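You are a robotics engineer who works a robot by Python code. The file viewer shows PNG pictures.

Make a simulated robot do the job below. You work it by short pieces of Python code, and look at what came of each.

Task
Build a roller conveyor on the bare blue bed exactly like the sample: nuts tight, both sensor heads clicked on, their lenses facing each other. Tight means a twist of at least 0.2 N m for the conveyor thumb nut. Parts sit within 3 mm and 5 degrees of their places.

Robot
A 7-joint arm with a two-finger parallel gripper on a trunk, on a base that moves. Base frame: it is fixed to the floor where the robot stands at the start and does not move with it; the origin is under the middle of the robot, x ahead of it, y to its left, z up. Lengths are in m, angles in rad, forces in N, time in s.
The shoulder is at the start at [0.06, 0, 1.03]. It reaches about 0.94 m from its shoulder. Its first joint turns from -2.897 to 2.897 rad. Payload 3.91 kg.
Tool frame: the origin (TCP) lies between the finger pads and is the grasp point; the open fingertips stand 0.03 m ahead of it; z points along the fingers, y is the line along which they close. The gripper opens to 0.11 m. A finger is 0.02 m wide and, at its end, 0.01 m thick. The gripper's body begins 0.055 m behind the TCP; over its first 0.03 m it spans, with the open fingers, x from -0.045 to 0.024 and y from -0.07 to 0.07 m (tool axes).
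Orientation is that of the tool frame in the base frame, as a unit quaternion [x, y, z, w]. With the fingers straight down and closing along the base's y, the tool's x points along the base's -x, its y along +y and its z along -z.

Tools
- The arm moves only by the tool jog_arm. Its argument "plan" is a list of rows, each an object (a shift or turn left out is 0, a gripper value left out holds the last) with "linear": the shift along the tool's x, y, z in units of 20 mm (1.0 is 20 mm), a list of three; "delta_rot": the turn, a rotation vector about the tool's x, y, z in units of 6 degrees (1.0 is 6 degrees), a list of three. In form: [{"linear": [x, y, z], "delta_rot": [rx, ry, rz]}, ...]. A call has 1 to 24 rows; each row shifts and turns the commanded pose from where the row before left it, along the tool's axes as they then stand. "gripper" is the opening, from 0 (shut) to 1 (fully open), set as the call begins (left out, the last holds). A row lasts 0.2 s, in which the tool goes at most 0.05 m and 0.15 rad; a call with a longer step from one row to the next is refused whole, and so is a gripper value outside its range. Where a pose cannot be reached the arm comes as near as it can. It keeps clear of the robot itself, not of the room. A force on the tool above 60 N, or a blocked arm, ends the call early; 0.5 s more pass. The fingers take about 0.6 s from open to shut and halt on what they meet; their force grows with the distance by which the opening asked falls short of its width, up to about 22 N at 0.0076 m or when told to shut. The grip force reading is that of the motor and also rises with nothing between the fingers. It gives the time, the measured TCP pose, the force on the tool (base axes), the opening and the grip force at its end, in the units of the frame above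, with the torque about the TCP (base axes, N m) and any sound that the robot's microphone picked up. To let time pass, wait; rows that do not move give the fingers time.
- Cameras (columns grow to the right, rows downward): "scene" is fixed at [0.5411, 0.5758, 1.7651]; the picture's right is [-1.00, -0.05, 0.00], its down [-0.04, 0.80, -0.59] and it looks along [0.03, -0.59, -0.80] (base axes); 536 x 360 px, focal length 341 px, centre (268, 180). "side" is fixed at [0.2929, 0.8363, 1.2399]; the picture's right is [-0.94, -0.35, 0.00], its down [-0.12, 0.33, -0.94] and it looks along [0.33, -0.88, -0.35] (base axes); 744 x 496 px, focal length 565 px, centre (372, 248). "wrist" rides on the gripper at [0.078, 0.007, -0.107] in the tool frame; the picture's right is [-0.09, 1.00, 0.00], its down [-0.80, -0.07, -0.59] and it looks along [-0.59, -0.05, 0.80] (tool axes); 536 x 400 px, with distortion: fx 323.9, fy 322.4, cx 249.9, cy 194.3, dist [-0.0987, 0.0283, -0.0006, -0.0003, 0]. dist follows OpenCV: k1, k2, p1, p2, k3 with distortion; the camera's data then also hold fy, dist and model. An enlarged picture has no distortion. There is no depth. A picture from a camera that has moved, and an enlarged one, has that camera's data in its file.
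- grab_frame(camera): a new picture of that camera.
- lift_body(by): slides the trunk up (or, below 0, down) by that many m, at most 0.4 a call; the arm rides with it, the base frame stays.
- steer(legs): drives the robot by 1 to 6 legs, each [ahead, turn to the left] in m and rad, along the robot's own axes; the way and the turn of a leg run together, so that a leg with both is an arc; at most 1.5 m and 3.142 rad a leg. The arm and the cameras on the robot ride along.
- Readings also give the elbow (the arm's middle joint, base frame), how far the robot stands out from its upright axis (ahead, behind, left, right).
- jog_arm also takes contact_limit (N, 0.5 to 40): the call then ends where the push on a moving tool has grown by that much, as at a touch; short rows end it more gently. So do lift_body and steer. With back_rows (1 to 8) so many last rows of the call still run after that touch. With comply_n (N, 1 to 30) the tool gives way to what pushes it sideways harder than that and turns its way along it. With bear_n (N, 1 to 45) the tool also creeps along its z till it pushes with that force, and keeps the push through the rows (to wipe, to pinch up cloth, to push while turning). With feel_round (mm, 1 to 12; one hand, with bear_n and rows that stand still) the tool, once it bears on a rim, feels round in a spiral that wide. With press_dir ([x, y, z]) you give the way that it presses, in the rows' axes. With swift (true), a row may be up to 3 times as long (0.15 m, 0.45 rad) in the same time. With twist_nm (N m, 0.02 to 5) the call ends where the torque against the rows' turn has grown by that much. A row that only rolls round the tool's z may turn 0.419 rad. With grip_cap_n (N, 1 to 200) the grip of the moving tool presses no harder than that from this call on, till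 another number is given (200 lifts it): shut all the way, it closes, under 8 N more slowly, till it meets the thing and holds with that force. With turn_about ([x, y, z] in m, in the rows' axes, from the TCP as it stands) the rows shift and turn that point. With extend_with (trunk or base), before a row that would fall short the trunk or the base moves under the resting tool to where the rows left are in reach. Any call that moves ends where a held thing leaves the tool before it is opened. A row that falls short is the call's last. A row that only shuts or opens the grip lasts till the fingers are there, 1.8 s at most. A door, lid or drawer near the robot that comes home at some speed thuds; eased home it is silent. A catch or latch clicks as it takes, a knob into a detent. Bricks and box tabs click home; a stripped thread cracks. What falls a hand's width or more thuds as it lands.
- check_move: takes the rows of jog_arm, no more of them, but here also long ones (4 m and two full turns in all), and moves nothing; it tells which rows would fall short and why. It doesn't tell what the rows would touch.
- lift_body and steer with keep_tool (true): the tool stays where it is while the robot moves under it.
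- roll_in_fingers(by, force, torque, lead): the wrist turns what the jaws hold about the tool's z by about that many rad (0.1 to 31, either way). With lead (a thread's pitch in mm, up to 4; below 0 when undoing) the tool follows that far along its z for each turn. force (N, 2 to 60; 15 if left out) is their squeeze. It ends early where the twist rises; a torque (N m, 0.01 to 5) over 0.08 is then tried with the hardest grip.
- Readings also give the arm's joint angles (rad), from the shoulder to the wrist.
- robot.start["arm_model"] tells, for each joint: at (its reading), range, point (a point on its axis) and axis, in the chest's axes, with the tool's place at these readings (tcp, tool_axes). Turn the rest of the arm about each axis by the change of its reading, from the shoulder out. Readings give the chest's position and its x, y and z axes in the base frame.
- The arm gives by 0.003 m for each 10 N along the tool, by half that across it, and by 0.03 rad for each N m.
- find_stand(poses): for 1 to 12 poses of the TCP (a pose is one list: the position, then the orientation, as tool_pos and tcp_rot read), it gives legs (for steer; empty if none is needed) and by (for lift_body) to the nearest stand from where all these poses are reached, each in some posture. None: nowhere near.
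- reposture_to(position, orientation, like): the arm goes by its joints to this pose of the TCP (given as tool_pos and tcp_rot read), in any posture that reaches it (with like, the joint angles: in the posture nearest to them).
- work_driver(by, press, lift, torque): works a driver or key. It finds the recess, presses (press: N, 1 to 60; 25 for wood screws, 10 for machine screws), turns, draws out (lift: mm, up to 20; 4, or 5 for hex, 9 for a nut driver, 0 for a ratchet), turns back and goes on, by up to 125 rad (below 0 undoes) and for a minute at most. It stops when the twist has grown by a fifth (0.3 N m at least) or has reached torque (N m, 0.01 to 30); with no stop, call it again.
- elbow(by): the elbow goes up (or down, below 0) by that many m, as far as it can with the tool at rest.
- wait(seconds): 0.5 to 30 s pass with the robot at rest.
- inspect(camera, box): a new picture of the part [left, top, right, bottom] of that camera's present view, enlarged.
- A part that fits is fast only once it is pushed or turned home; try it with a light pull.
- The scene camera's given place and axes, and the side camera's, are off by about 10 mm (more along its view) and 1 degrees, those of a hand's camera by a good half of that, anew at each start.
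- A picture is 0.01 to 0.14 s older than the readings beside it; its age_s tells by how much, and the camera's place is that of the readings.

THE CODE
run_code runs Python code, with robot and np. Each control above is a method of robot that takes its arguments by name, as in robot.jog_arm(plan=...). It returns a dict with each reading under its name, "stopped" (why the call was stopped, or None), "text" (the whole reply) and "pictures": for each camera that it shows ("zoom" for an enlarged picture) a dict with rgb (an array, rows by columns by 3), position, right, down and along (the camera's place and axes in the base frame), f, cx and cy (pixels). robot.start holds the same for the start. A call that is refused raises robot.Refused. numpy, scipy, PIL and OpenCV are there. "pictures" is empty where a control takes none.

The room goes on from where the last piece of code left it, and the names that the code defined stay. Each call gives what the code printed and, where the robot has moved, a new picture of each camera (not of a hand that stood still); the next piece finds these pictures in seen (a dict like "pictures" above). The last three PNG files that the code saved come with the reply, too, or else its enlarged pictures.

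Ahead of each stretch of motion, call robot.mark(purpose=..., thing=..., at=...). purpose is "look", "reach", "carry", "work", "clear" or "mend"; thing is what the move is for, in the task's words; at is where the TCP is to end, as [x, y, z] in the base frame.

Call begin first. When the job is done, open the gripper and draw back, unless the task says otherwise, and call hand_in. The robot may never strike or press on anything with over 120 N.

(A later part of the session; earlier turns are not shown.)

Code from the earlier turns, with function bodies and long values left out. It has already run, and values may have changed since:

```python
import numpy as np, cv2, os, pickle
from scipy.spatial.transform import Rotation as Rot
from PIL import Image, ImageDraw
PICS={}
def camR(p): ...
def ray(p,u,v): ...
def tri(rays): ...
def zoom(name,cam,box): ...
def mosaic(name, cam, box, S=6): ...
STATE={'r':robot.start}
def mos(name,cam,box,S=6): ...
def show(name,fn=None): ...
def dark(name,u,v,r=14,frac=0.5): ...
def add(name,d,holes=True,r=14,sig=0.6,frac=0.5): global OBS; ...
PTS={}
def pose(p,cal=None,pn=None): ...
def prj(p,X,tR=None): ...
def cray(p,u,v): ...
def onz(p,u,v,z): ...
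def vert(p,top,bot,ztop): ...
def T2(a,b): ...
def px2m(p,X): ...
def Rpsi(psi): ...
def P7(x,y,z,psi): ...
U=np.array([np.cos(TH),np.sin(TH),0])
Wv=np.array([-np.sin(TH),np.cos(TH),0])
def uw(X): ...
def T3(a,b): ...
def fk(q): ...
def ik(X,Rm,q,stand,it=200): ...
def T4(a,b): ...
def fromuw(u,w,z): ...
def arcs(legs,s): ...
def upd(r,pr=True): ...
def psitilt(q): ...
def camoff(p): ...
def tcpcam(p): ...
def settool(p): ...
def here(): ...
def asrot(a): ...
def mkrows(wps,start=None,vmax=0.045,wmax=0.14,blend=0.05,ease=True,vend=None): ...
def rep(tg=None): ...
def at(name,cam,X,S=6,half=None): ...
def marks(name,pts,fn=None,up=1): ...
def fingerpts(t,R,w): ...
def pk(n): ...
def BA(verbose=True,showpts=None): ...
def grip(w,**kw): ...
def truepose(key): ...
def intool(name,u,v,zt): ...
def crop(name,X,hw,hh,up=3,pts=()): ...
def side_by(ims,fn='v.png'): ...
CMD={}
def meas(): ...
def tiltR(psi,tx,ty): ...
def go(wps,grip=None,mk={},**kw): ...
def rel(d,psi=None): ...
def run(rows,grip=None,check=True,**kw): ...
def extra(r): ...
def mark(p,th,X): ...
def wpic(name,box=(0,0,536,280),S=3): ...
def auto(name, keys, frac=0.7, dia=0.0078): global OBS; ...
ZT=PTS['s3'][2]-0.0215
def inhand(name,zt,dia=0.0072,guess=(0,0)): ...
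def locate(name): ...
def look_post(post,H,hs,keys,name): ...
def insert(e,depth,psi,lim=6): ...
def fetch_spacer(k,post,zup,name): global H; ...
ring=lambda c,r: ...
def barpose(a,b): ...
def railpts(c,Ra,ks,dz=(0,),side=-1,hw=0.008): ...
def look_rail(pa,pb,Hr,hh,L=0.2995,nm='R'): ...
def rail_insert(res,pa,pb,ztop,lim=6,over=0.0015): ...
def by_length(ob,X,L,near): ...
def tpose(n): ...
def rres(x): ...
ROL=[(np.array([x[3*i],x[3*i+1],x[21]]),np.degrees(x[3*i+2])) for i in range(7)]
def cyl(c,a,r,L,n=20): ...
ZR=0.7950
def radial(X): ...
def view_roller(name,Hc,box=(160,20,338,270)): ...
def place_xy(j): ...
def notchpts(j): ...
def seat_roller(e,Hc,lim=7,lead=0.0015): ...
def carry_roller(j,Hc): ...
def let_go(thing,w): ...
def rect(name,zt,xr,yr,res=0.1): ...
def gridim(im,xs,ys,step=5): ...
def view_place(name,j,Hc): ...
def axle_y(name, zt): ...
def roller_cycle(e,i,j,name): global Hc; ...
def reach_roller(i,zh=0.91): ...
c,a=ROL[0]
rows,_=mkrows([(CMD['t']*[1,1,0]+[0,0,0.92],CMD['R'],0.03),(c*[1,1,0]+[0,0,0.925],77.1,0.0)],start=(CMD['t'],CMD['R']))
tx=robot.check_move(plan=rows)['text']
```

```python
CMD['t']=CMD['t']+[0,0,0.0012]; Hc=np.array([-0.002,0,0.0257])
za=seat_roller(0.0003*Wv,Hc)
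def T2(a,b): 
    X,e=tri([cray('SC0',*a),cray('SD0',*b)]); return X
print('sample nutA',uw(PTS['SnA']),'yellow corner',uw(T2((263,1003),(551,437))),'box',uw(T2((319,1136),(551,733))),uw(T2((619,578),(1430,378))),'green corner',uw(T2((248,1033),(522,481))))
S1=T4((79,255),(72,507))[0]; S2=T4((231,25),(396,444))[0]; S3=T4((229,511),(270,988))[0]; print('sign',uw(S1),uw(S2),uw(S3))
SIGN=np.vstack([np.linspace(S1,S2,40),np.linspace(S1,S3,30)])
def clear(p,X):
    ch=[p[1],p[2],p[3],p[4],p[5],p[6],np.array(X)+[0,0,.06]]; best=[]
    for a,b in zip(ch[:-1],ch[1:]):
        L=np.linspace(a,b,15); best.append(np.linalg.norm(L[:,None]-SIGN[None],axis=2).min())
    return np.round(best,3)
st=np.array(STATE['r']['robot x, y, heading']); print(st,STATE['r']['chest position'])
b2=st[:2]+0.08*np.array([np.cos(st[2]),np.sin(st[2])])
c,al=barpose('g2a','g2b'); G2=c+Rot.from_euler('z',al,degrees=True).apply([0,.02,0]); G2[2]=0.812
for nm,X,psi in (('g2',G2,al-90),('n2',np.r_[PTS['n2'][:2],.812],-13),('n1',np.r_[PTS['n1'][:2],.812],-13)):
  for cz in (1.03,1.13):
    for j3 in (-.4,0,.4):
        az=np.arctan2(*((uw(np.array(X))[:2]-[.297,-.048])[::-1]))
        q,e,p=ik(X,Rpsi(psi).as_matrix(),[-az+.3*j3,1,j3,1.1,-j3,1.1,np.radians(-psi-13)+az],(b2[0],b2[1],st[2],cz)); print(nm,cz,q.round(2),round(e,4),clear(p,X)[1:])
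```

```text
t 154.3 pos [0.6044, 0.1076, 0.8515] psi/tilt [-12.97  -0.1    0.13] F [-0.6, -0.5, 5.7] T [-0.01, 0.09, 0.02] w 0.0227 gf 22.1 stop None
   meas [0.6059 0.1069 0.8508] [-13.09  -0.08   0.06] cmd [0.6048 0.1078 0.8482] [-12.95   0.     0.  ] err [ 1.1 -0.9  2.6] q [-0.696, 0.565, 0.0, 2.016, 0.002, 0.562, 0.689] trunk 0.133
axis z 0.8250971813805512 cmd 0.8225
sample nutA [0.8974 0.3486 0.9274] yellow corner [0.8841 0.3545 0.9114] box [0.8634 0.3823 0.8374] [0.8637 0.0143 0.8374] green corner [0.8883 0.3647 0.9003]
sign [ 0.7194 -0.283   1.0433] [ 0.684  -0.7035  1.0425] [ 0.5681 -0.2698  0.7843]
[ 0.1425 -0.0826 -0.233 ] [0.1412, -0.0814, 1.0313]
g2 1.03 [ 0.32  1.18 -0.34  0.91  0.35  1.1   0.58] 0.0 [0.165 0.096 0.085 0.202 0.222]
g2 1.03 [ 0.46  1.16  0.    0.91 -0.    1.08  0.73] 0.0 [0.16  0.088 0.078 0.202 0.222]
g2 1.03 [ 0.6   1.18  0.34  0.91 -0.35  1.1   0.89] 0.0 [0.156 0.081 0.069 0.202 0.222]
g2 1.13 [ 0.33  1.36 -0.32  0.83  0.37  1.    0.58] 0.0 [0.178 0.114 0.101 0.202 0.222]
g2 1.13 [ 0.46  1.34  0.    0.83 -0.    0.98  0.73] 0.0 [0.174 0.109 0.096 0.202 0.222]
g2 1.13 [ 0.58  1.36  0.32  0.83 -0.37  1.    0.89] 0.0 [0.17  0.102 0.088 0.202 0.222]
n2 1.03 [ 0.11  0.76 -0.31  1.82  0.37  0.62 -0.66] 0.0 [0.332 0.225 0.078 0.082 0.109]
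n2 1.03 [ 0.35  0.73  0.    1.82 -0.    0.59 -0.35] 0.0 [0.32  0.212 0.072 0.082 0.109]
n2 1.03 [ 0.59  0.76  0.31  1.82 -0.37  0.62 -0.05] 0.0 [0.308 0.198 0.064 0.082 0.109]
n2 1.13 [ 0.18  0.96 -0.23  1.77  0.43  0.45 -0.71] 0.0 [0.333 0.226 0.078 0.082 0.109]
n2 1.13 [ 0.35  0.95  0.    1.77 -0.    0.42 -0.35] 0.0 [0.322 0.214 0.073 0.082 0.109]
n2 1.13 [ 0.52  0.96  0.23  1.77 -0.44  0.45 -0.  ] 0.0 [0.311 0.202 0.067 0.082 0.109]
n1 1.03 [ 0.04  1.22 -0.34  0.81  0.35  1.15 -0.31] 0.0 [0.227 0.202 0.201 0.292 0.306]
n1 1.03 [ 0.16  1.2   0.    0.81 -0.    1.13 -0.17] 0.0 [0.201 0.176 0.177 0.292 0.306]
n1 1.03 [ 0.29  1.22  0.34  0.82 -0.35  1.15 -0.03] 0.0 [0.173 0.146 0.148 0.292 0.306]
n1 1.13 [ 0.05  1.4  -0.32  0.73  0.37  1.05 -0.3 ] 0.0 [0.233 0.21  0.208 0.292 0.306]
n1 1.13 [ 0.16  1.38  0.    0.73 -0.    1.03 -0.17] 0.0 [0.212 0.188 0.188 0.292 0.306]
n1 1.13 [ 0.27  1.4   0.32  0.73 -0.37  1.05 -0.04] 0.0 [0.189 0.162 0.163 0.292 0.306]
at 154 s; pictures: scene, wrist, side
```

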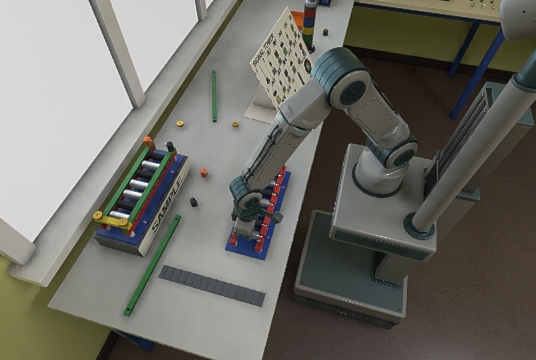

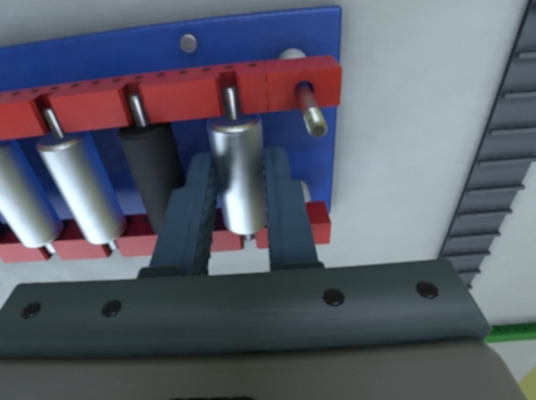

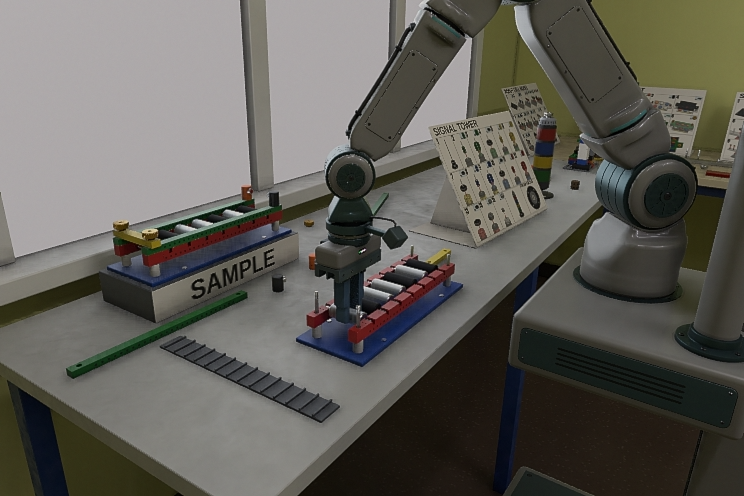

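```python
let_go('roller',0.031)
def sync(dt=None,dR=None):
    t,R=meas(); CMD['t']=t; CMD['R']=Rpsi(psitilt(R.as_quat())[0]+0.05); print('sync',t,psitilt(R.as_quat()))
r=upd(robot.lift_body(by=0.10)); extra(r)
c,al=barpose('g1a','g1b'); G1=c+Rot.from_euler('z',al,degrees=True).apply([0,.02,0]); G1[2]=ZT+0.0335
mark('reach','green rail',G1)
r=upd(robot.steer(legs=[[0.08,0.0]])); extra(r); print(r['robot x, y, heading'],r['chest position']); sync()
st=r['robot x, y, heading']; SH=np.array([st[0]+.06*np.cos(st[2]),st[1]+.06*np.sin(st[2]),0]); print(uw(SH))
q=mos('SD1','side',[285,240,475,360]); show('SD1')
```

```text
t 155.3 pos [0.6045, 0.1079, 0.8514] psi/tilt [-12.97  -0.11   0.01] F [-0.3, 0.6, 0.5] T [0.01, -0.02, 0.0] w 0.031 gf 0.0 stop None
   >> mean force: [0.3, 0.19, 0.42]
t 157.1 pos [0.6053, 0.1088, 0.95] psi/tilt [-12.97   0.     0.  ] F [0.3, -1.0, 0.1] T [0.02, -0.02, -0.03] w 0.031 gf 0.2 stop None
t 158.4 pos [0.6849, 0.0889, 0.9507] psi/tilt [-13.09  -0.11   0.01] F [-0.2, 0.0, -0.8] T [0.0, 0.03, 0.01] w 0.031 gf 0.1 stop None
[0.2221, -0.097, -0.231] [0.2204, -0.0993, 1.1309]
sync [0.6851 0.0897 0.9499] [-13.15  -0.1   -0.05]
[ 0.2981 -0.0453  0.    ]
at 158 s; pictures: scene, wrist, side, SD1.png
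```

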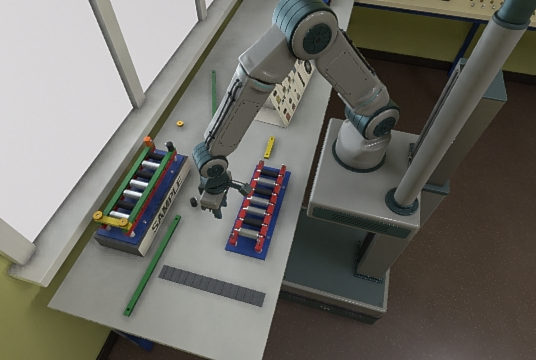

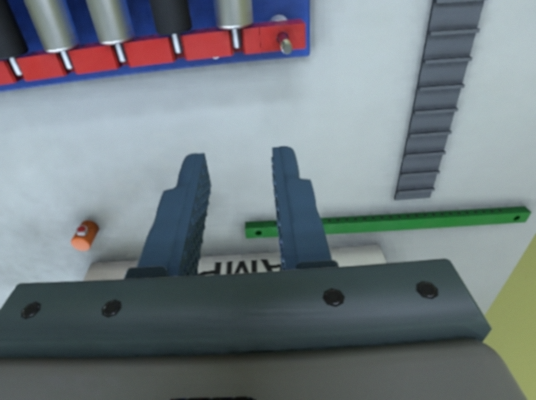

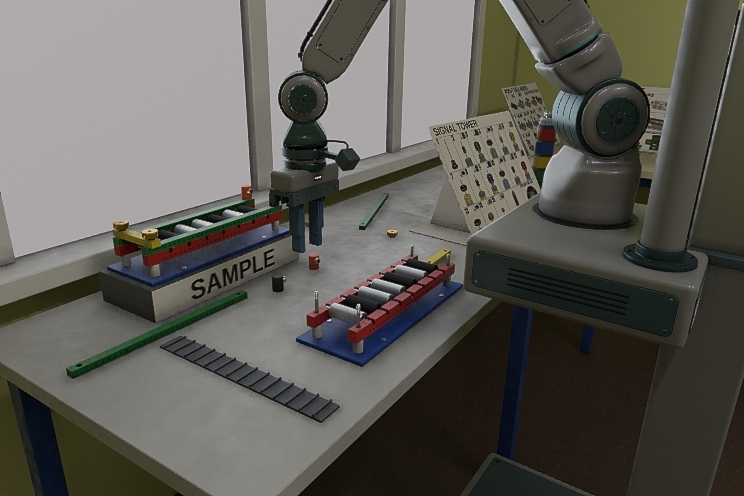

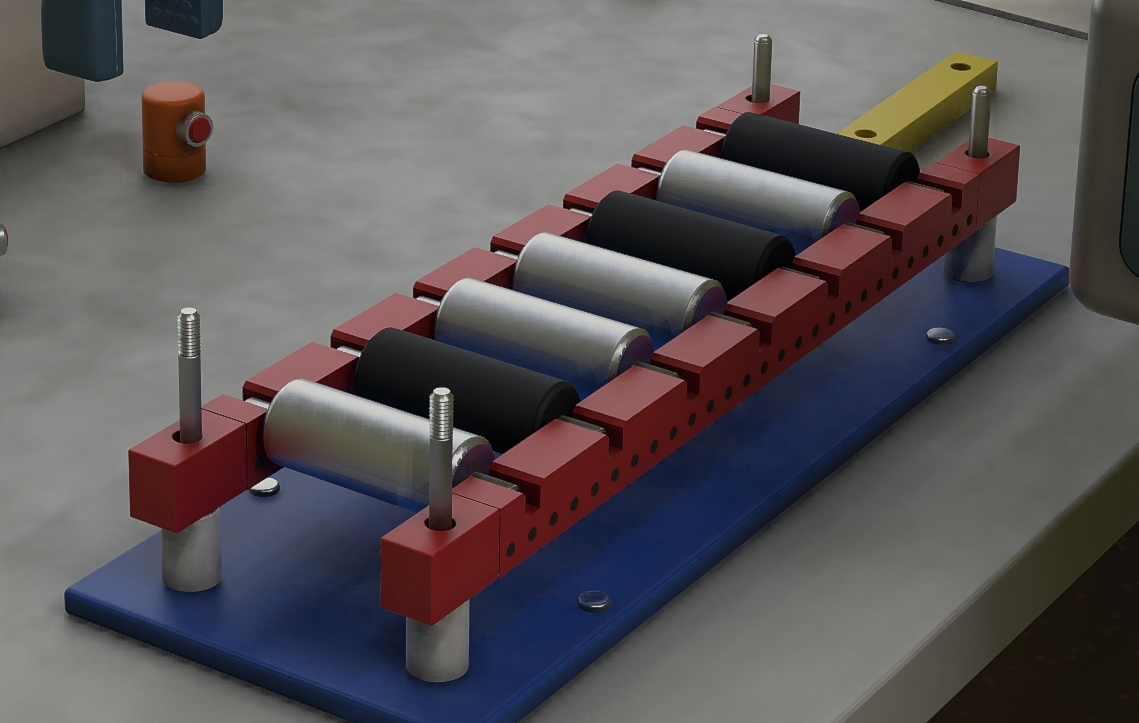

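```python
def reach_bar(X,psi,pre,hov=0.022):
    tg=np.array(X)-0.0008*radial(X)-0.0005*U+0.0005*Wv
    go(pre+[(tg+[0,0,hov],psi)])
    t,R=meas(); d=(X-t)*[1,1,0]-0.0007*U+0.0007*Wv-0.0004*radial(X); dz=t[2]-CMD['t'][2]; print('corr',uw(d)[:2]*1000,dz*1000)
    t1=np.r_[(CMD['t']+d)[:2],X[2]-0.7*dz]
    return go([(t1+[0,0,hov-.006],psi,.004),(t1,psi)],mk=dict(vmax=.012))
c,al=barpose('g1a','g1b')
reach_bar(G1,al+90,[(G1*[1,1,0]+[0,0,.93],al+90,.04)])
wpic('W27',box=(160,20,338,270)); t,R=meas(); zt=t[2]-PTS['g1a'][2]; print('est',R.inv().apply(c-t))
A,xs,ys=rect('W27',zt,(60,-50),(-25,25),res=0.2); at('SDt','side',t-[0,0,.02],half=(50,36)); side_by([gridim(A,xs,ys,10),Image.fromarray(PICS['SDt']['rgb'])])
```

```text
t 162.1 pos [0.8928, 0.2128, 0.8348] psi/tilt [75.62 -0.27 -0.21] F [0.3, 0.7, -0.2] T [0.03, -0.01, 0.02] w 0.031 gf 0.1 stop None
   meas [0.8936 0.2132 0.8343] [75.6  -0.28 -0.27] cmd [0.8924 0.2129 0.8352] [75.35  0.    0.  ] err [ 1.2  0.3 -0.9] q [-0.595, 1.337, 0.339, 0.805, -0.382, 1.052, -0.679] trunk 0.034
corr [-0.9919 -0.1031] -0.9437520235645591
t 163.3 pos [0.8902, 0.2139, 0.8143] psi/tilt [75.62 -0.27 -0.21] F [-0.4, 0.0, -0.7] T [-0.01, 0.03, -0.01] w 0.031 gf 0.1 stop None
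   meas [0.8913 0.2139 0.8139] [75.53 -0.27 -0.15] cmd [0.8914 0.213  0.8139] [75.35  0.    0.  ] err [-0.1  0.9  0.1] q [-0.602, 1.375, 0.335, 0.78, -0.384, 1.035, -0.679] trunk 0.034
est [ 0.0206 -0.0024  0.0232]
at 163 s; pictures: scene, wrist, side, v.png
```

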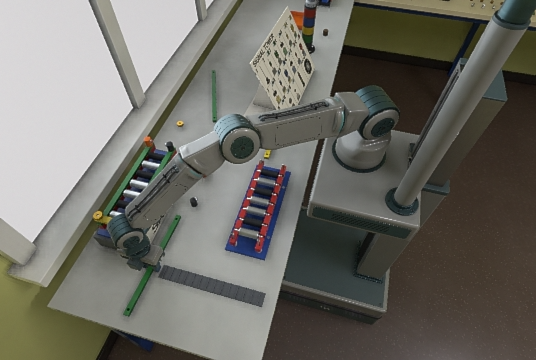

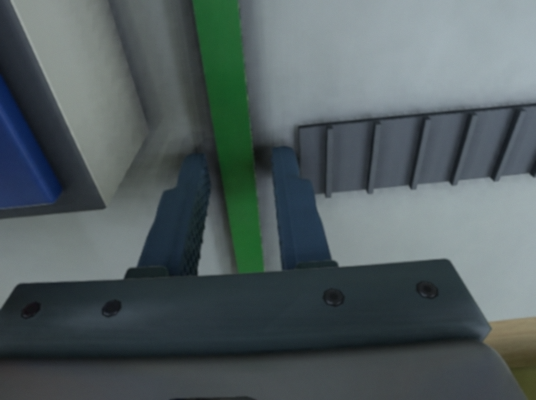

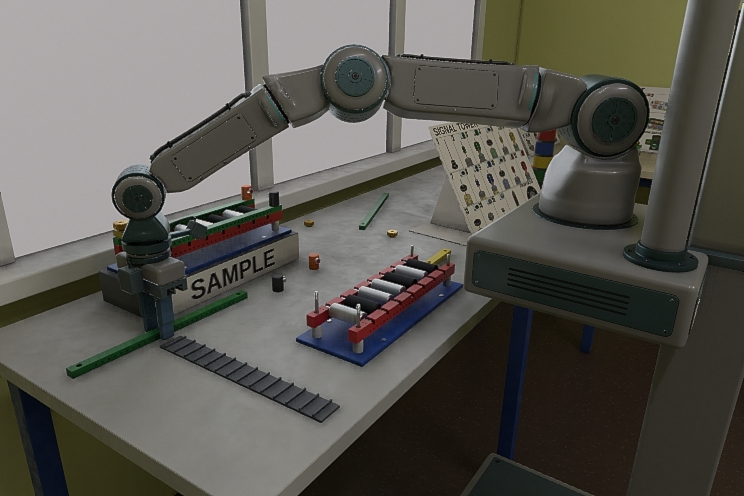

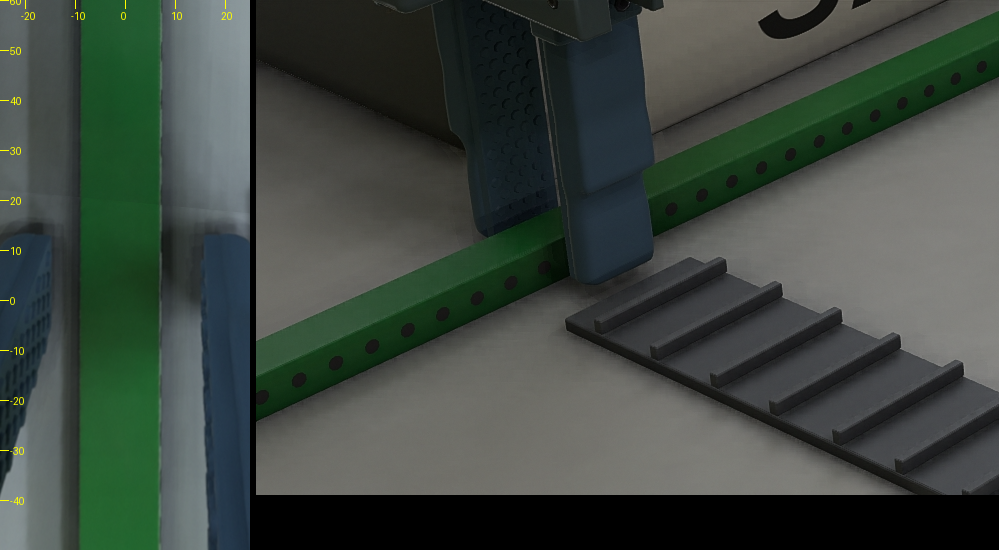

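```python
r=grip(0); assert 0.014<r['gripper_width']<0.018
cb,alb=barpose('Ct','At'); PSR=alb+90
Hr=np.array([0.0198,0,0.0232])
tg=np.r_[cb[:2],PTS['At'][2]+0.005+0.011]-Rpsi(PSR).apply(Hr)-0.001*U
mark('carry','green rail',[tg[0],tg[1],0.863])
go([(CMD['t']*[1,1,0]-0.01*U+[0,0,0.925],CMD['R'],.05),(tg+[0,0,.022],PSR,.02),(tg,PSR)])
res,out,hh=look_rail('Ct','At',Hr,.011)
```

```text
t 163.9 pos [0.8903, 0.2135, 0.8144] psi/tilt [75.62 -0.18 -0.14] F [0.2, 1.4, 0.9] T [0.06, 0.01, 0.01] w 0.0152 gf 22.0 stop None
   >> mean force: [0.07, 0.31, 0.46]
t 167.2 pos [0.5462, 0.0163, 0.9052] psi/tilt [76.93  0.25  0.05] F [-0.1, 0.2, -1.2] T [0.01, -0.03, 0.0] w 0.0152 gf 21.6 stop None
   meas [0.5462 0.0177 0.9056] [76.91  0.21  0.01] cmd [0.5447 0.0178 0.904 ] [77.05  0.    0.  ] err [ 1.5 -0.2  1.6] q [-0.529, 0.483, 0.169, 2.519, -0.508, 0.164, -0.396] trunk 0.034
RSDCt pred 183.4 115.3 found 178.3 117.7 (8.4, 24.8) (105, 76, 3)
RSDAt pred 180.9 110.3 found 175.9 110.0 (14.3, 32.2) (105, 79, 3)
RSCCt pred 179.8 136.0 found 179.7 133.2 (6.3, 17.3) (133, 104, 5)
RSCAt pred 183.2 140.3 found 180.0 138.8 (14.2, 15.9) (138, 106, 5)
   RSDCt post-hole at model z [ -0.51  -3.11 -31.59]
   RSCCt post-hole at model z [ -0.73   1.78 -31.59]
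Ct post-hole [ -1.85   2.28 -30.  ] dz model -1.58 [1.11 1.11]
   RSDAt post-hole at model z [ -2.04  -0.71 -17.69]
   RSCAt post-hole at model z [ -2.62   0.2  -17.69]
At post-hole [ -2.77   0.46 -17.06] dz model -0.64 [0.07 0.07]
at 167 s; pictures: scene, wrist, side, v.png
```

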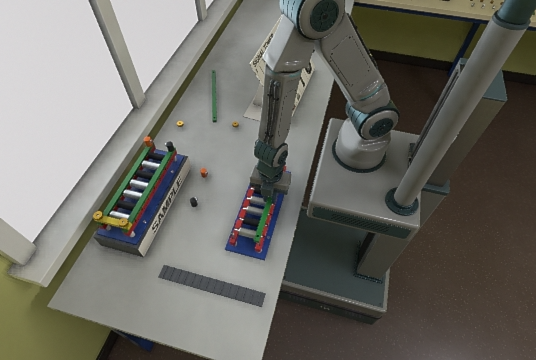

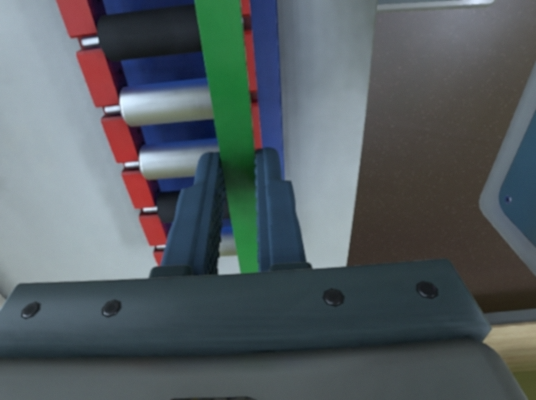

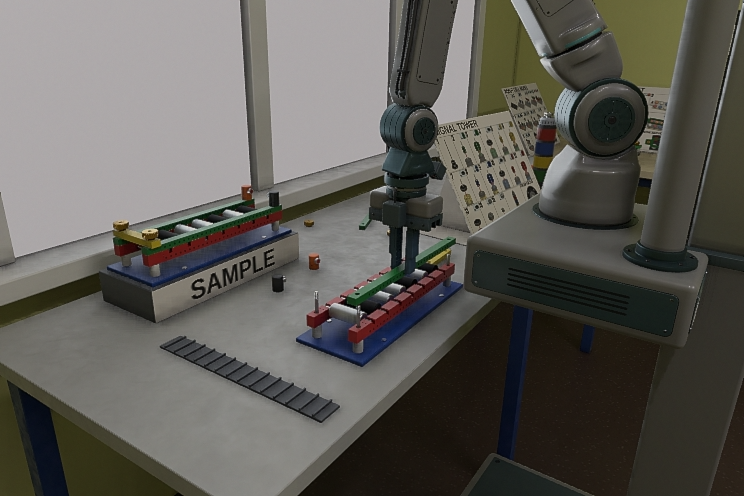

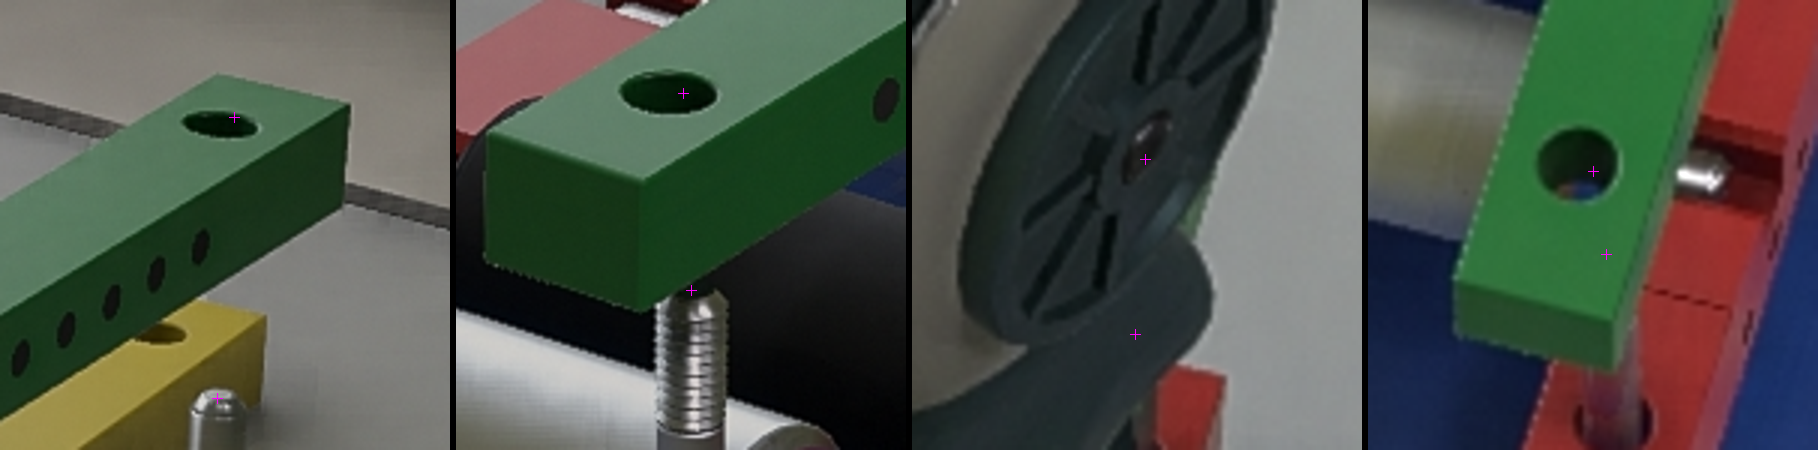

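```python
res['Ct']=by_length(out['Ct'][0],res['At'],0.2995,hh[0]); print(uw(PTS['Ct']-res['Ct'])*1000)
r=rail_insert(res,'Ct','At',0.8393)
at('a','side',PTS['At']-[0,0,.04],half=(40,40)); at('b','side',PTS['Ct']-[0,0,.03],half=(40,40)); side_by([Image.fromarray(PICS[k]['rgb']) for k in 'ab'])
```

```text
[ -2.1591   0.4315 -30.209 ]
shift [-2.5068  0.4402] dpsi 0.11707636380428232 depth 0.0435433557707961
t 168.9 pos [0.5428, 0.0192, 0.8876] psi/tilt [76.76  0.25  0.05] F [-0.2, -0.1, -0.4] T [0.02, -0.02, -0.04] w 0.0152 gf 21.8 stop stopped in row 6: the force on the tool changed by as much as was asked; the commanded pose now lies on the row's line, as far along as the tool got
   meas [0.5418 0.0189 0.887 ] [76.79  0.18  0.08] cmd [0.5423 0.0188 0.887 ] [77.17  0.    0.  ] err [-0.6  0.1  0. ] q [-0.613, 0.538, 0.089, 2.524, -0.529, 0.091, -0.361] trunk 0.034
top now at 0.8627859139278304
at 169 s; pictures: scene, wrist, side, v.png
```

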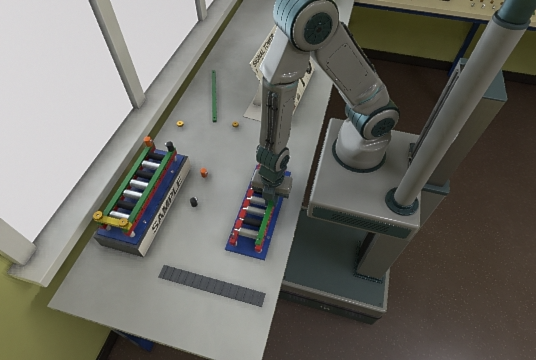

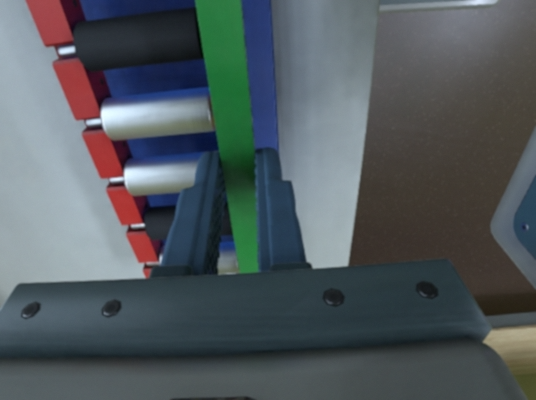

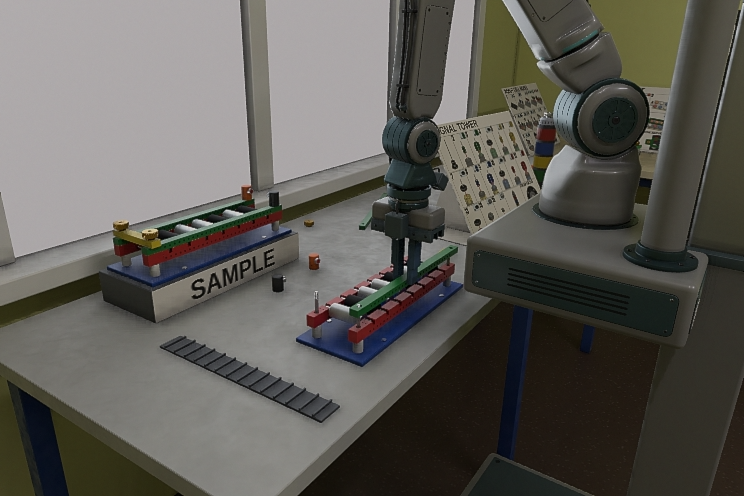

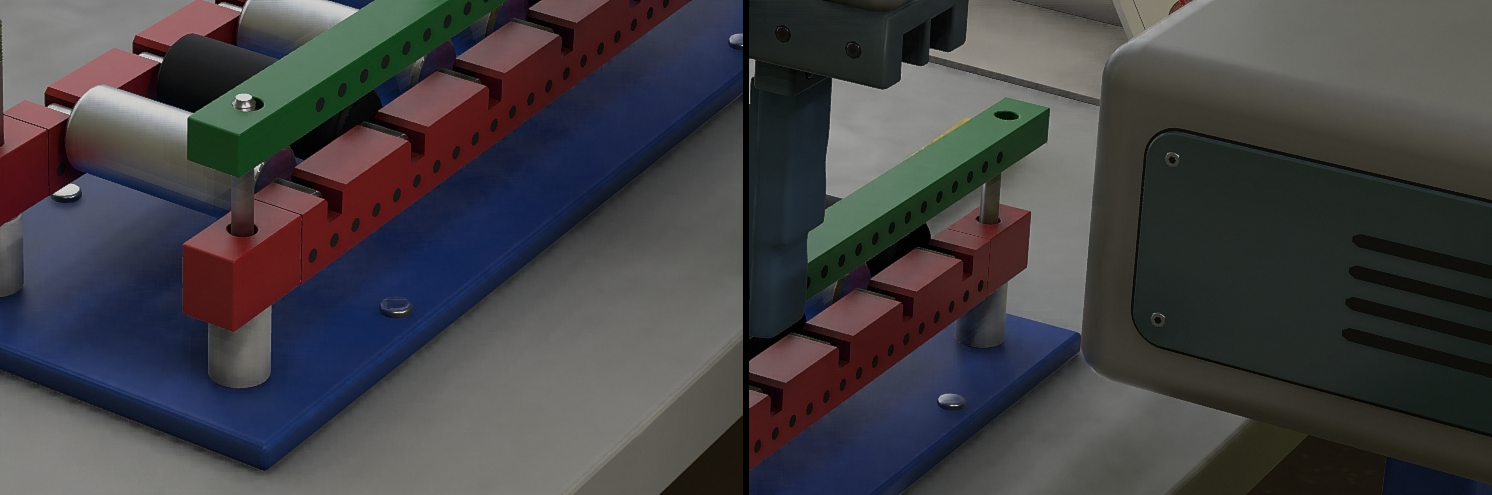

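```python
res,out,hh=look_rail('Ct','At',Hr,.011)
Xa=np.r_[PTS['At'][:2],hh[1][2]]
for dw in (-.001,0,.001):
    X=by_length(out['Ct'][0],Xa+dw*Wv,0.2995,hh[0]); print(dw,uw(PTS['Ct']-X)*1000)
wpic('W28',box=(160,20,338,270)); A,xs,ys=rect('W28',0.0232,(60,-50),(-25,25),res=0.2); gridim(A,xs,ys,10).save('r.png')
```

```text
RSDCt pred 181.4 114.6 found 181.4 114.6 None (103, 75, 3)
RSDAt pred 182.2 111.0 found 183.4 110.0 (14.5, 16.4) (106, 79, 3)
RSCCt pred 180.7 135.2 found 180.7 135.2 None (134, 103, 5)
RSCAt pred 180.3 136.3 found 175.2 135.3 (18.3, 20.2) (135, 102, 5)
   RSDAt post-hole at model z [3.35 0.19 0.73]
   RSCAt post-hole at model z [ 0.9  -0.58  0.73]
At post-hole [1.61 0.69 1.68] dz model -0.95 [1.17 1.17]
Traceback (most recent call last):
  File "code61", line 5, in <module>
    X=by_length(out['Ct'][0],Xa+dw*Wv,0.2995,hh[0]); print(dw,uw(PTS['Ct']-X)*1000)
                ~~~^^^^^^
KeyError: 'Ct'
at 169 s; pictures: v.png
```

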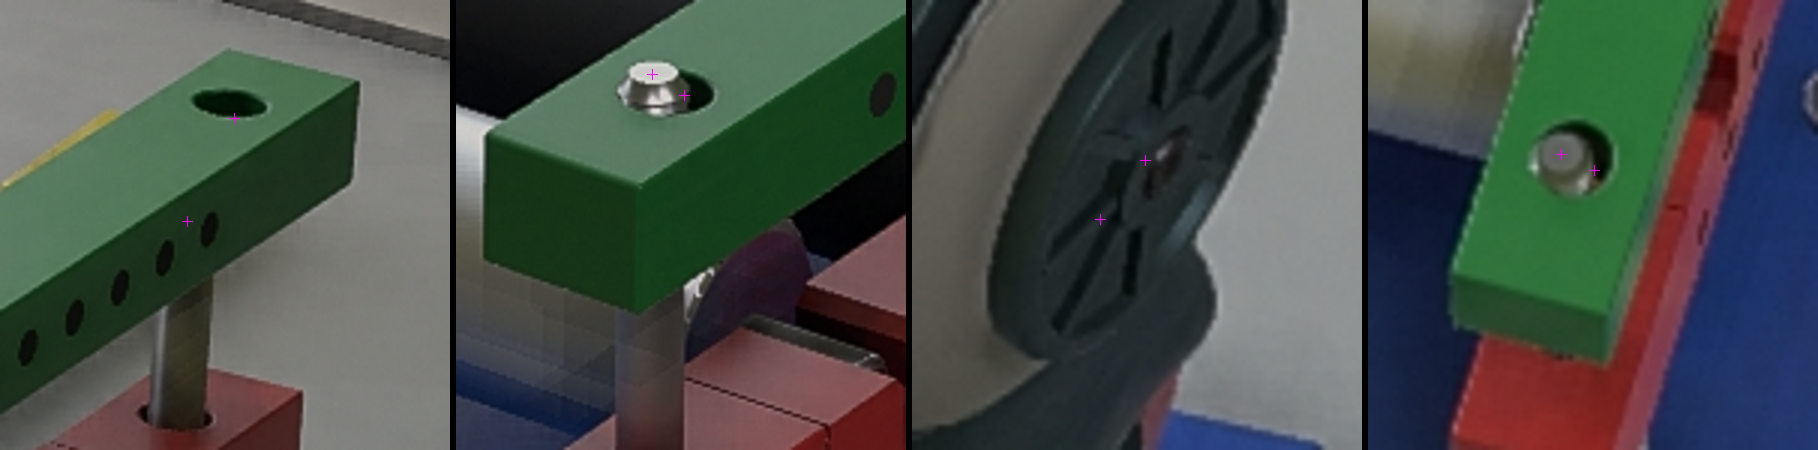

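```python
Xa=onz('RSDAt',106+(666-456)/3,79+93/3,hh[1][2]-.0005); Xa2=onz('RSCAt',135+(1572-1368)/5,102+158/5,hh[1][2]-.0005); print(uw(PTS['At']-Xa)*1000,uw(PTS['At']-Xa2)*1000)
Xc=by_length(('RSDCt',179.5,109.3),Xa2,0.2995,hh[0]); print(uw(PTS['Ct']-Xc)*1000)
mark('mend','green rail',CMD['t']+0.002*U)
Rn=Rot.from_euler('z',0.5,degrees=True)*CMD['R']
go([(CMD['t']+0.0019*U,Rn)],mk=dict(vmax=0.001))
res,out,hh=look_rail('Ct','At',Hr,.011)
```

```text
[ 1.3069 -0.058   1.2281] [0.8506 0.5754 1.2281]
[  3.5426   0.5368 -14.0808]
t 169.9 pos [0.5431, 0.018, 0.8886] psi/tilt [77.82  0.07 -0.09] F [1.0, -0.3, -2.1] T [-0.01, -0.02, -0.1] w 0.0152 gf 21.9 stop None
   meas [0.544  0.0192 0.8881] [77.69  0.01 -0.13] cmd [0.5442 0.0184 0.887 ] [77.67  0.    0.  ] err [-0.2  0.8  1.1] q [-0.6, 0.539, 0.103, 2.513, -0.532, 0.106, -0.37] trunk 0.034
RSDCt pred 179.5 118.7 found 179.5 117.7 (9.0, 24.4) (102, 79, 3)
RSDAt pred 180.8 109.8 found 181.2 112.3 (14.4, 17.3) (105, 78, 3)
RSCCt pred 184.6 138.3 found 184.6 138.3 None (138, 106, 5)
RSCAt pred 180.0 136.9 found 175.4 136.5 (14.9, 16.5) (135, 102, 5)
   RSDCt post-hole at model z [ -0.28  -0.33 -14.7 ]
   RSDAt post-hole at model z [ 4.29 -2.14  0.14]
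   RSCAt post-hole at model z [ 1.28 -1.48  0.14]
At post-hole [1.69 0.03 1.97] dz model -1.83 [0.93 0.93]
at 170 s; pictures: scene, wrist, side, v.png
```

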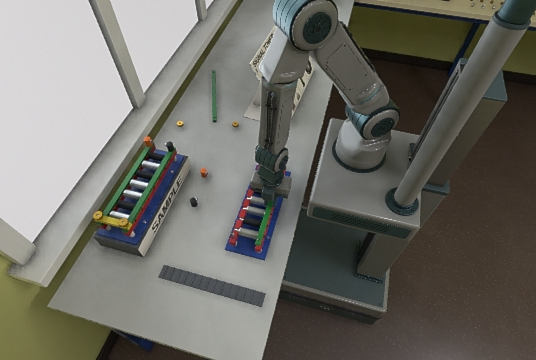

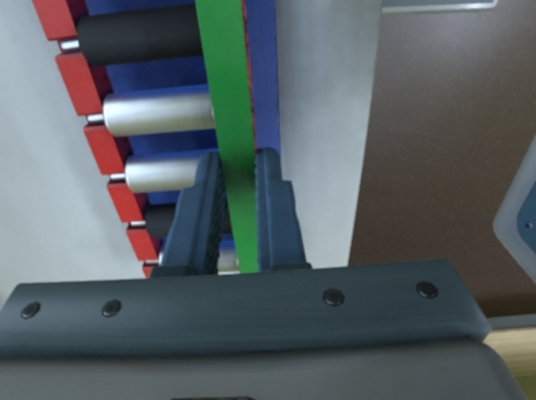

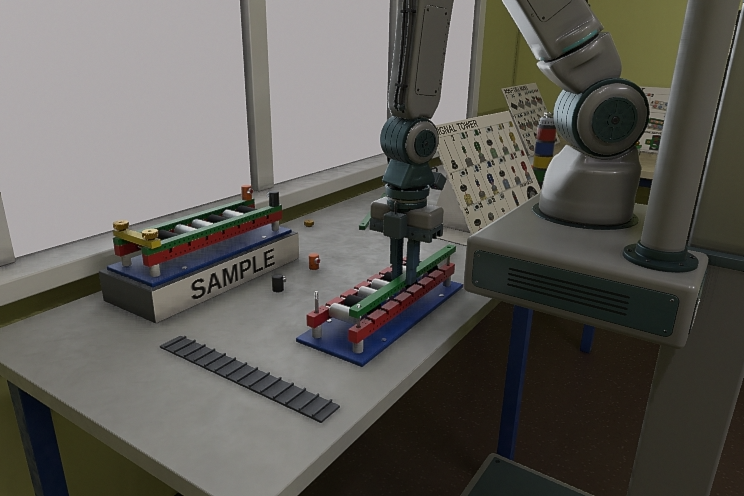

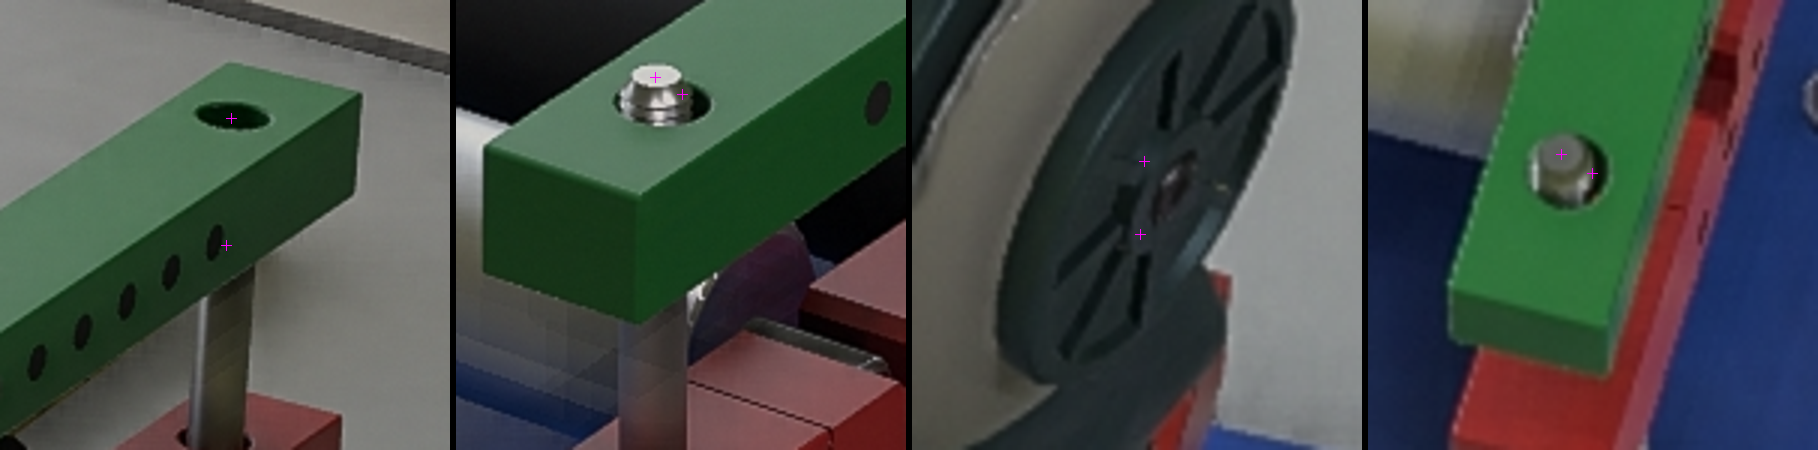

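```python
mark('carry','green rail',CMD['t']-[0,0,.025])
r=go([(CMD['t']-[0,0,.026]+0.0002*U,CMD['R'])],mk=dict(vmax=0.004),contact_limit=7)
at('a','side',PTS['At']-[0,0,.04],half=(40,40)); at('b','side',PTS['Ct']-[0,0,.03],half=(40,40)); side_by([Image.fromarray(PICS[k]['rgb']) for k in 'ab'])
```

```text
t 172.3 pos [0.5442, 0.018, 0.8646] psi/tilt [77.82 -0.07  0.09] F [-0.2, 0.0, 0.2] T [0.09, -0.01, -0.1] w 0.0152 gf 21.9 stop stopped in row 9: the force on the tool changed by as much as was asked; the commanded pose now lies on the row's line, as far along as the tool got
   meas [0.5445 0.0179 0.8638] [77.72 -0.1   0.04] cmd [0.5444 0.0184 0.8638] [77.67  0.    0.  ] err [ 0.1 -0.5  0. ] q [-0.668, 0.62, 0.024, 2.503, -0.545, 0.023, -0.36] trunk 0.034
at 172 s; pictures: scene, wrist, side, v.png
```

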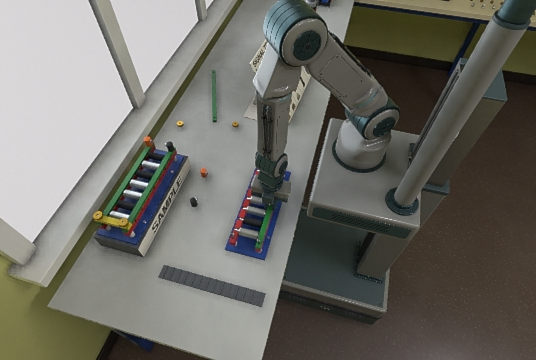

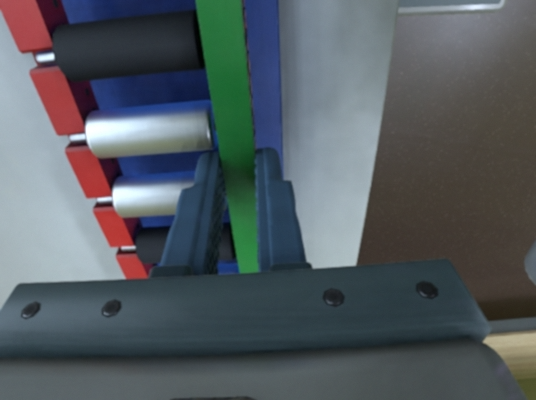

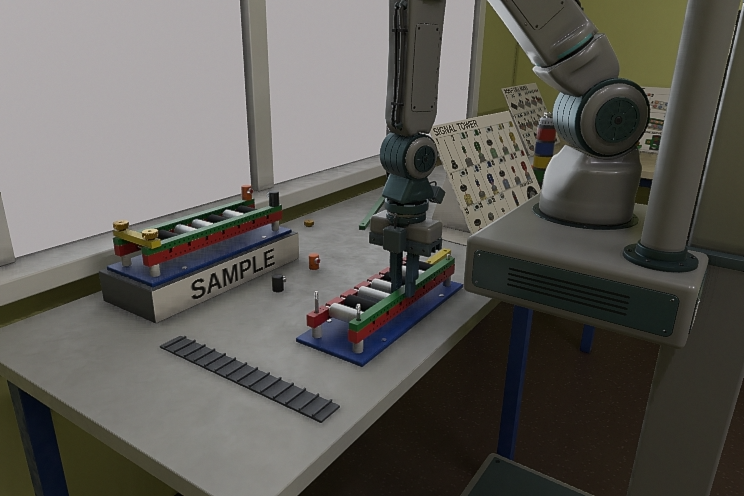

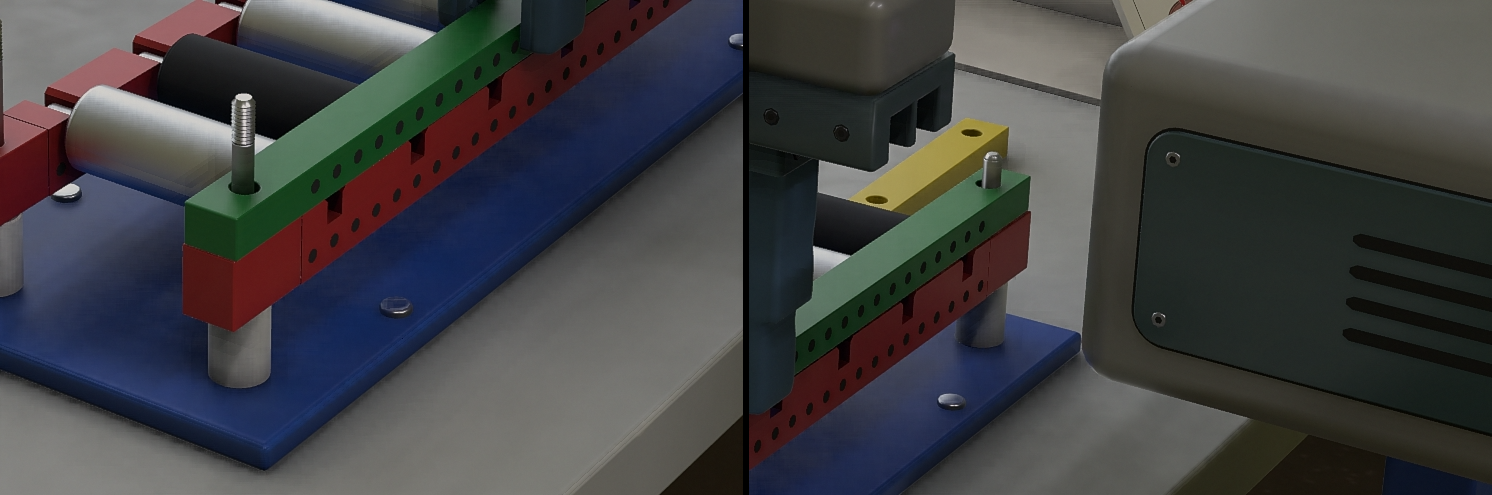

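```python
let_go('green rail',0.029)
CMD['R']=Rpsi(77.7)
c,al=barpose('g2a','g2b'); G2=c+Rot.from_euler('z',al,degrees=True).apply([0,.02,0]); G2[2]=ZT+0.033
mark('reach','green rail',G2)
tg=G2-0.0008*radial(G2)
go([(CMD['t']*[1,1,0]+[0,0,.925],CMD['R'],.03),(fromuw(.81,-.10,.925),88,.12),(tg+[0,0,.085],al+90,.03),(tg+[0,0,.045],al+90)])
def armclear():
    r=STATE['r']; t,R,p,a=fk(np.array(r['joint angles'])); B=np.array(r['chest axes']).T; p=(B@p.T).T+r['chest position']; print('axis clearance to sign',clear(p,B@t+r['chest position']))
armclear()
wpic('W29',box=(0,0,536,280),S=2); show('W29')
```

```text
t 173.0 pos [0.5442, 0.0182, 0.8644] psi/tilt [77.82 -0.07  0.09] F [-0.2, 0.1, -0.4] T [-0.01, 0.01, 0.02] w 0.0293 gf 0.1 stop None
   >> mean force: [-0.11, -0.65, 0.16]
t 177.4 pos [0.8089, -0.5539, 0.8589] psi/tilt [98.67 -0.16 -0.01] F [-0.9, 0.7, 0.2] T [0.03, -0.01, -0.03] w 0.0293 gf 0.0 stop None
   meas [ 0.8092 -0.5526  0.8581] [98.61 -0.21 -0.13] cmd [ 0.8102 -0.5528  0.8577] [98.58  0.    0.  ] err [-1.   0.2  0.4] q [0.658, 1.297, 0.506, 0.88, -0.564, 1.075, -2.175] trunk 0.034
axis clearance to sign [0.387 0.199 0.135 0.114 0.199 0.204]
at 177 s; pictures: scene, wrist, side, W29.png
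```

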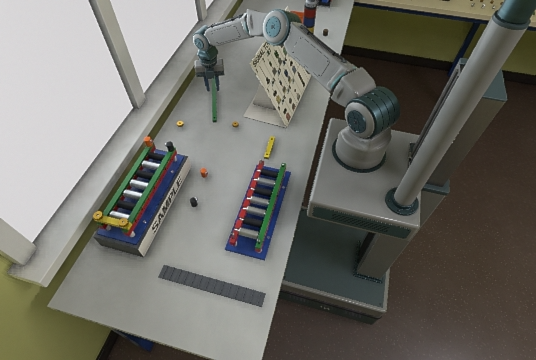

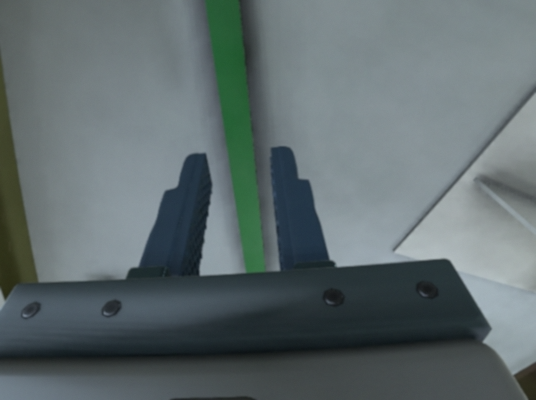

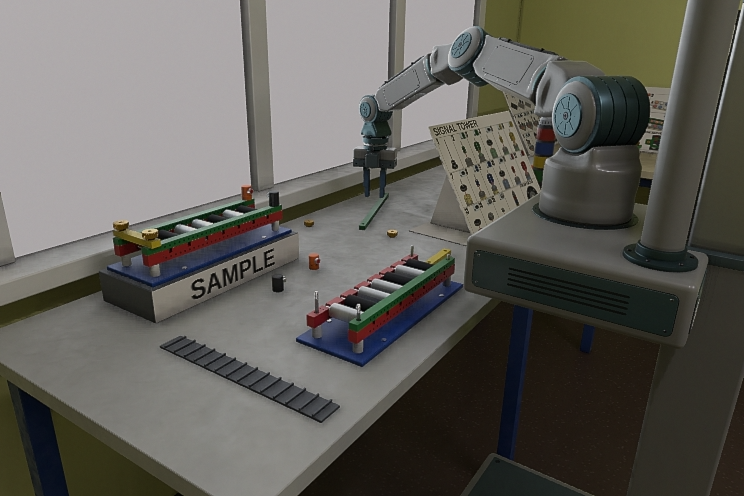

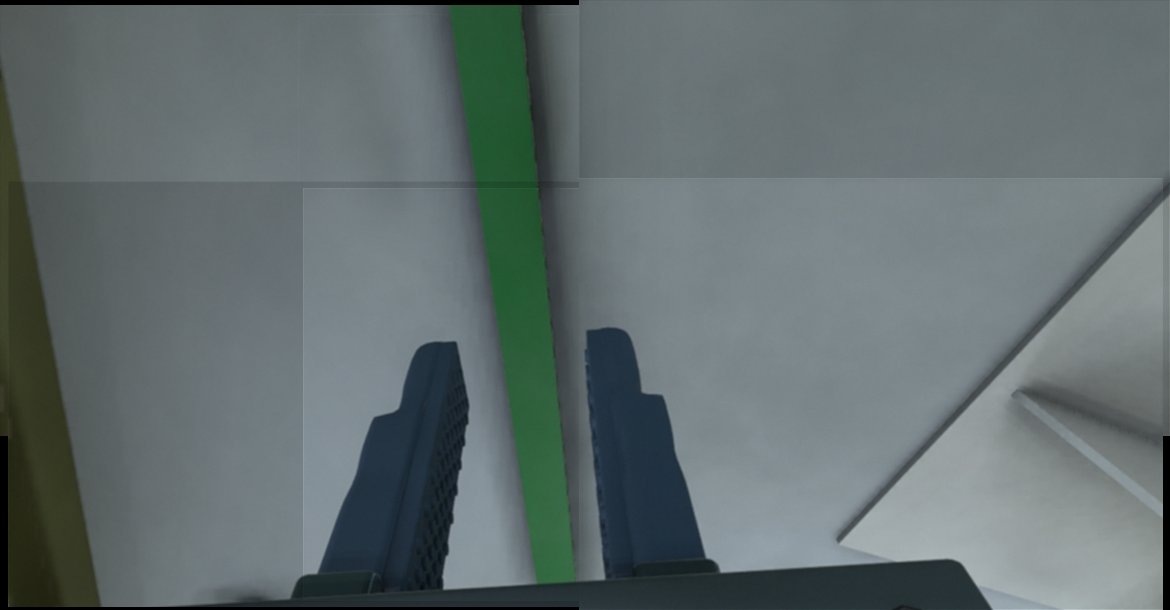

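```python
t,R=meas(); zt=t[2]-PTS['g2a'][2]
A,xs,ys=rect('W29',zt,(55,-55),(-20,20),res=0.2); f=A.astype(float); g=(f[...,1]-np.maximum(f[...,0],f[...,2]))>12
cy=[(xs[i],ys[np.where(g[i])[0].min()],ys[np.where(g[i])[0].max()]) for i in range(10,len(xs)-10,60)]; print(np.round(cy,1))
cy=np.array(cy); pf=np.polyfit(cy[:,0],cy[:,1]+8,1); print('left-edge based centre',pf[1],'angle',np.degrees(pf[0]),'est',R.inv().apply(G2-t))
d=R.apply([R.inv().apply(G2-t)[0]-0.0005,pf[1]/1000,0])*[1,1,0]
t1=np.r_[(CMD['t']+d)[:2],G2[2]]
assert np.linalg.norm(d)<0.005
go([(t1+[0,0,.025],CMD['R'],.01),(t1,CMD['R'])],mk=dict(vmax=.015)); armclear()
t,R=meas(); est=R.inv().apply(c-t); print('est',est)
wpic('W30',box=(160,20,338,270)); A,xs,ys=rect('W30',est[2],(60,-50),(-25,25),res=0.2); at('SDt','side',t-[0,0,.02],half=(50,36)); side_by([gridim(A,xs,ys,10),Image.fromarray(PICS['SDt']['rgb'])])
```

```text
[[ 53.  -10.    5.8]
 [ 41.  -10.    5.8]
 [ 29.  -10.    5.8]
 [ 17.  -10.2   5.8]
 [  5.  -10.2   5.8]
 [ -7.  -10.    5.8]
 [-19.  -10.    5.8]
 [-31.  -10.2   5.8]
 [-43.  -10.2   5.8]]
left-edge based centre -2.0972222222222565 angle 0.09549296585513557 est [ 0.0009 -0.0016  0.0454]
t 179.0 pos [0.8119, -0.5531, 0.8138] psi/tilt [98.67 -0.16 -0.01] F [-0.7, -0.2, 0.2] T [0.05, 0.03, 0.01] w 0.0293 gf 0.0 stop None
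   meas [ 0.8127 -0.5523  0.8131] [98.5  -0.18 -0.11] cmd [ 0.8123 -0.5529  0.8127] [98.58  0.    0.  ] err [0.4 0.6 0.4] q [0.637, 1.389, 0.49, 0.812, -0.569, 1.045, -2.185] trunk 0.034
axis clearance to sign [0.38  0.167 0.096 0.081 0.203 0.222]
est [0.0207 0.0019 0.0224]
at 179 s; pictures: scene, wrist, side, v.png
```

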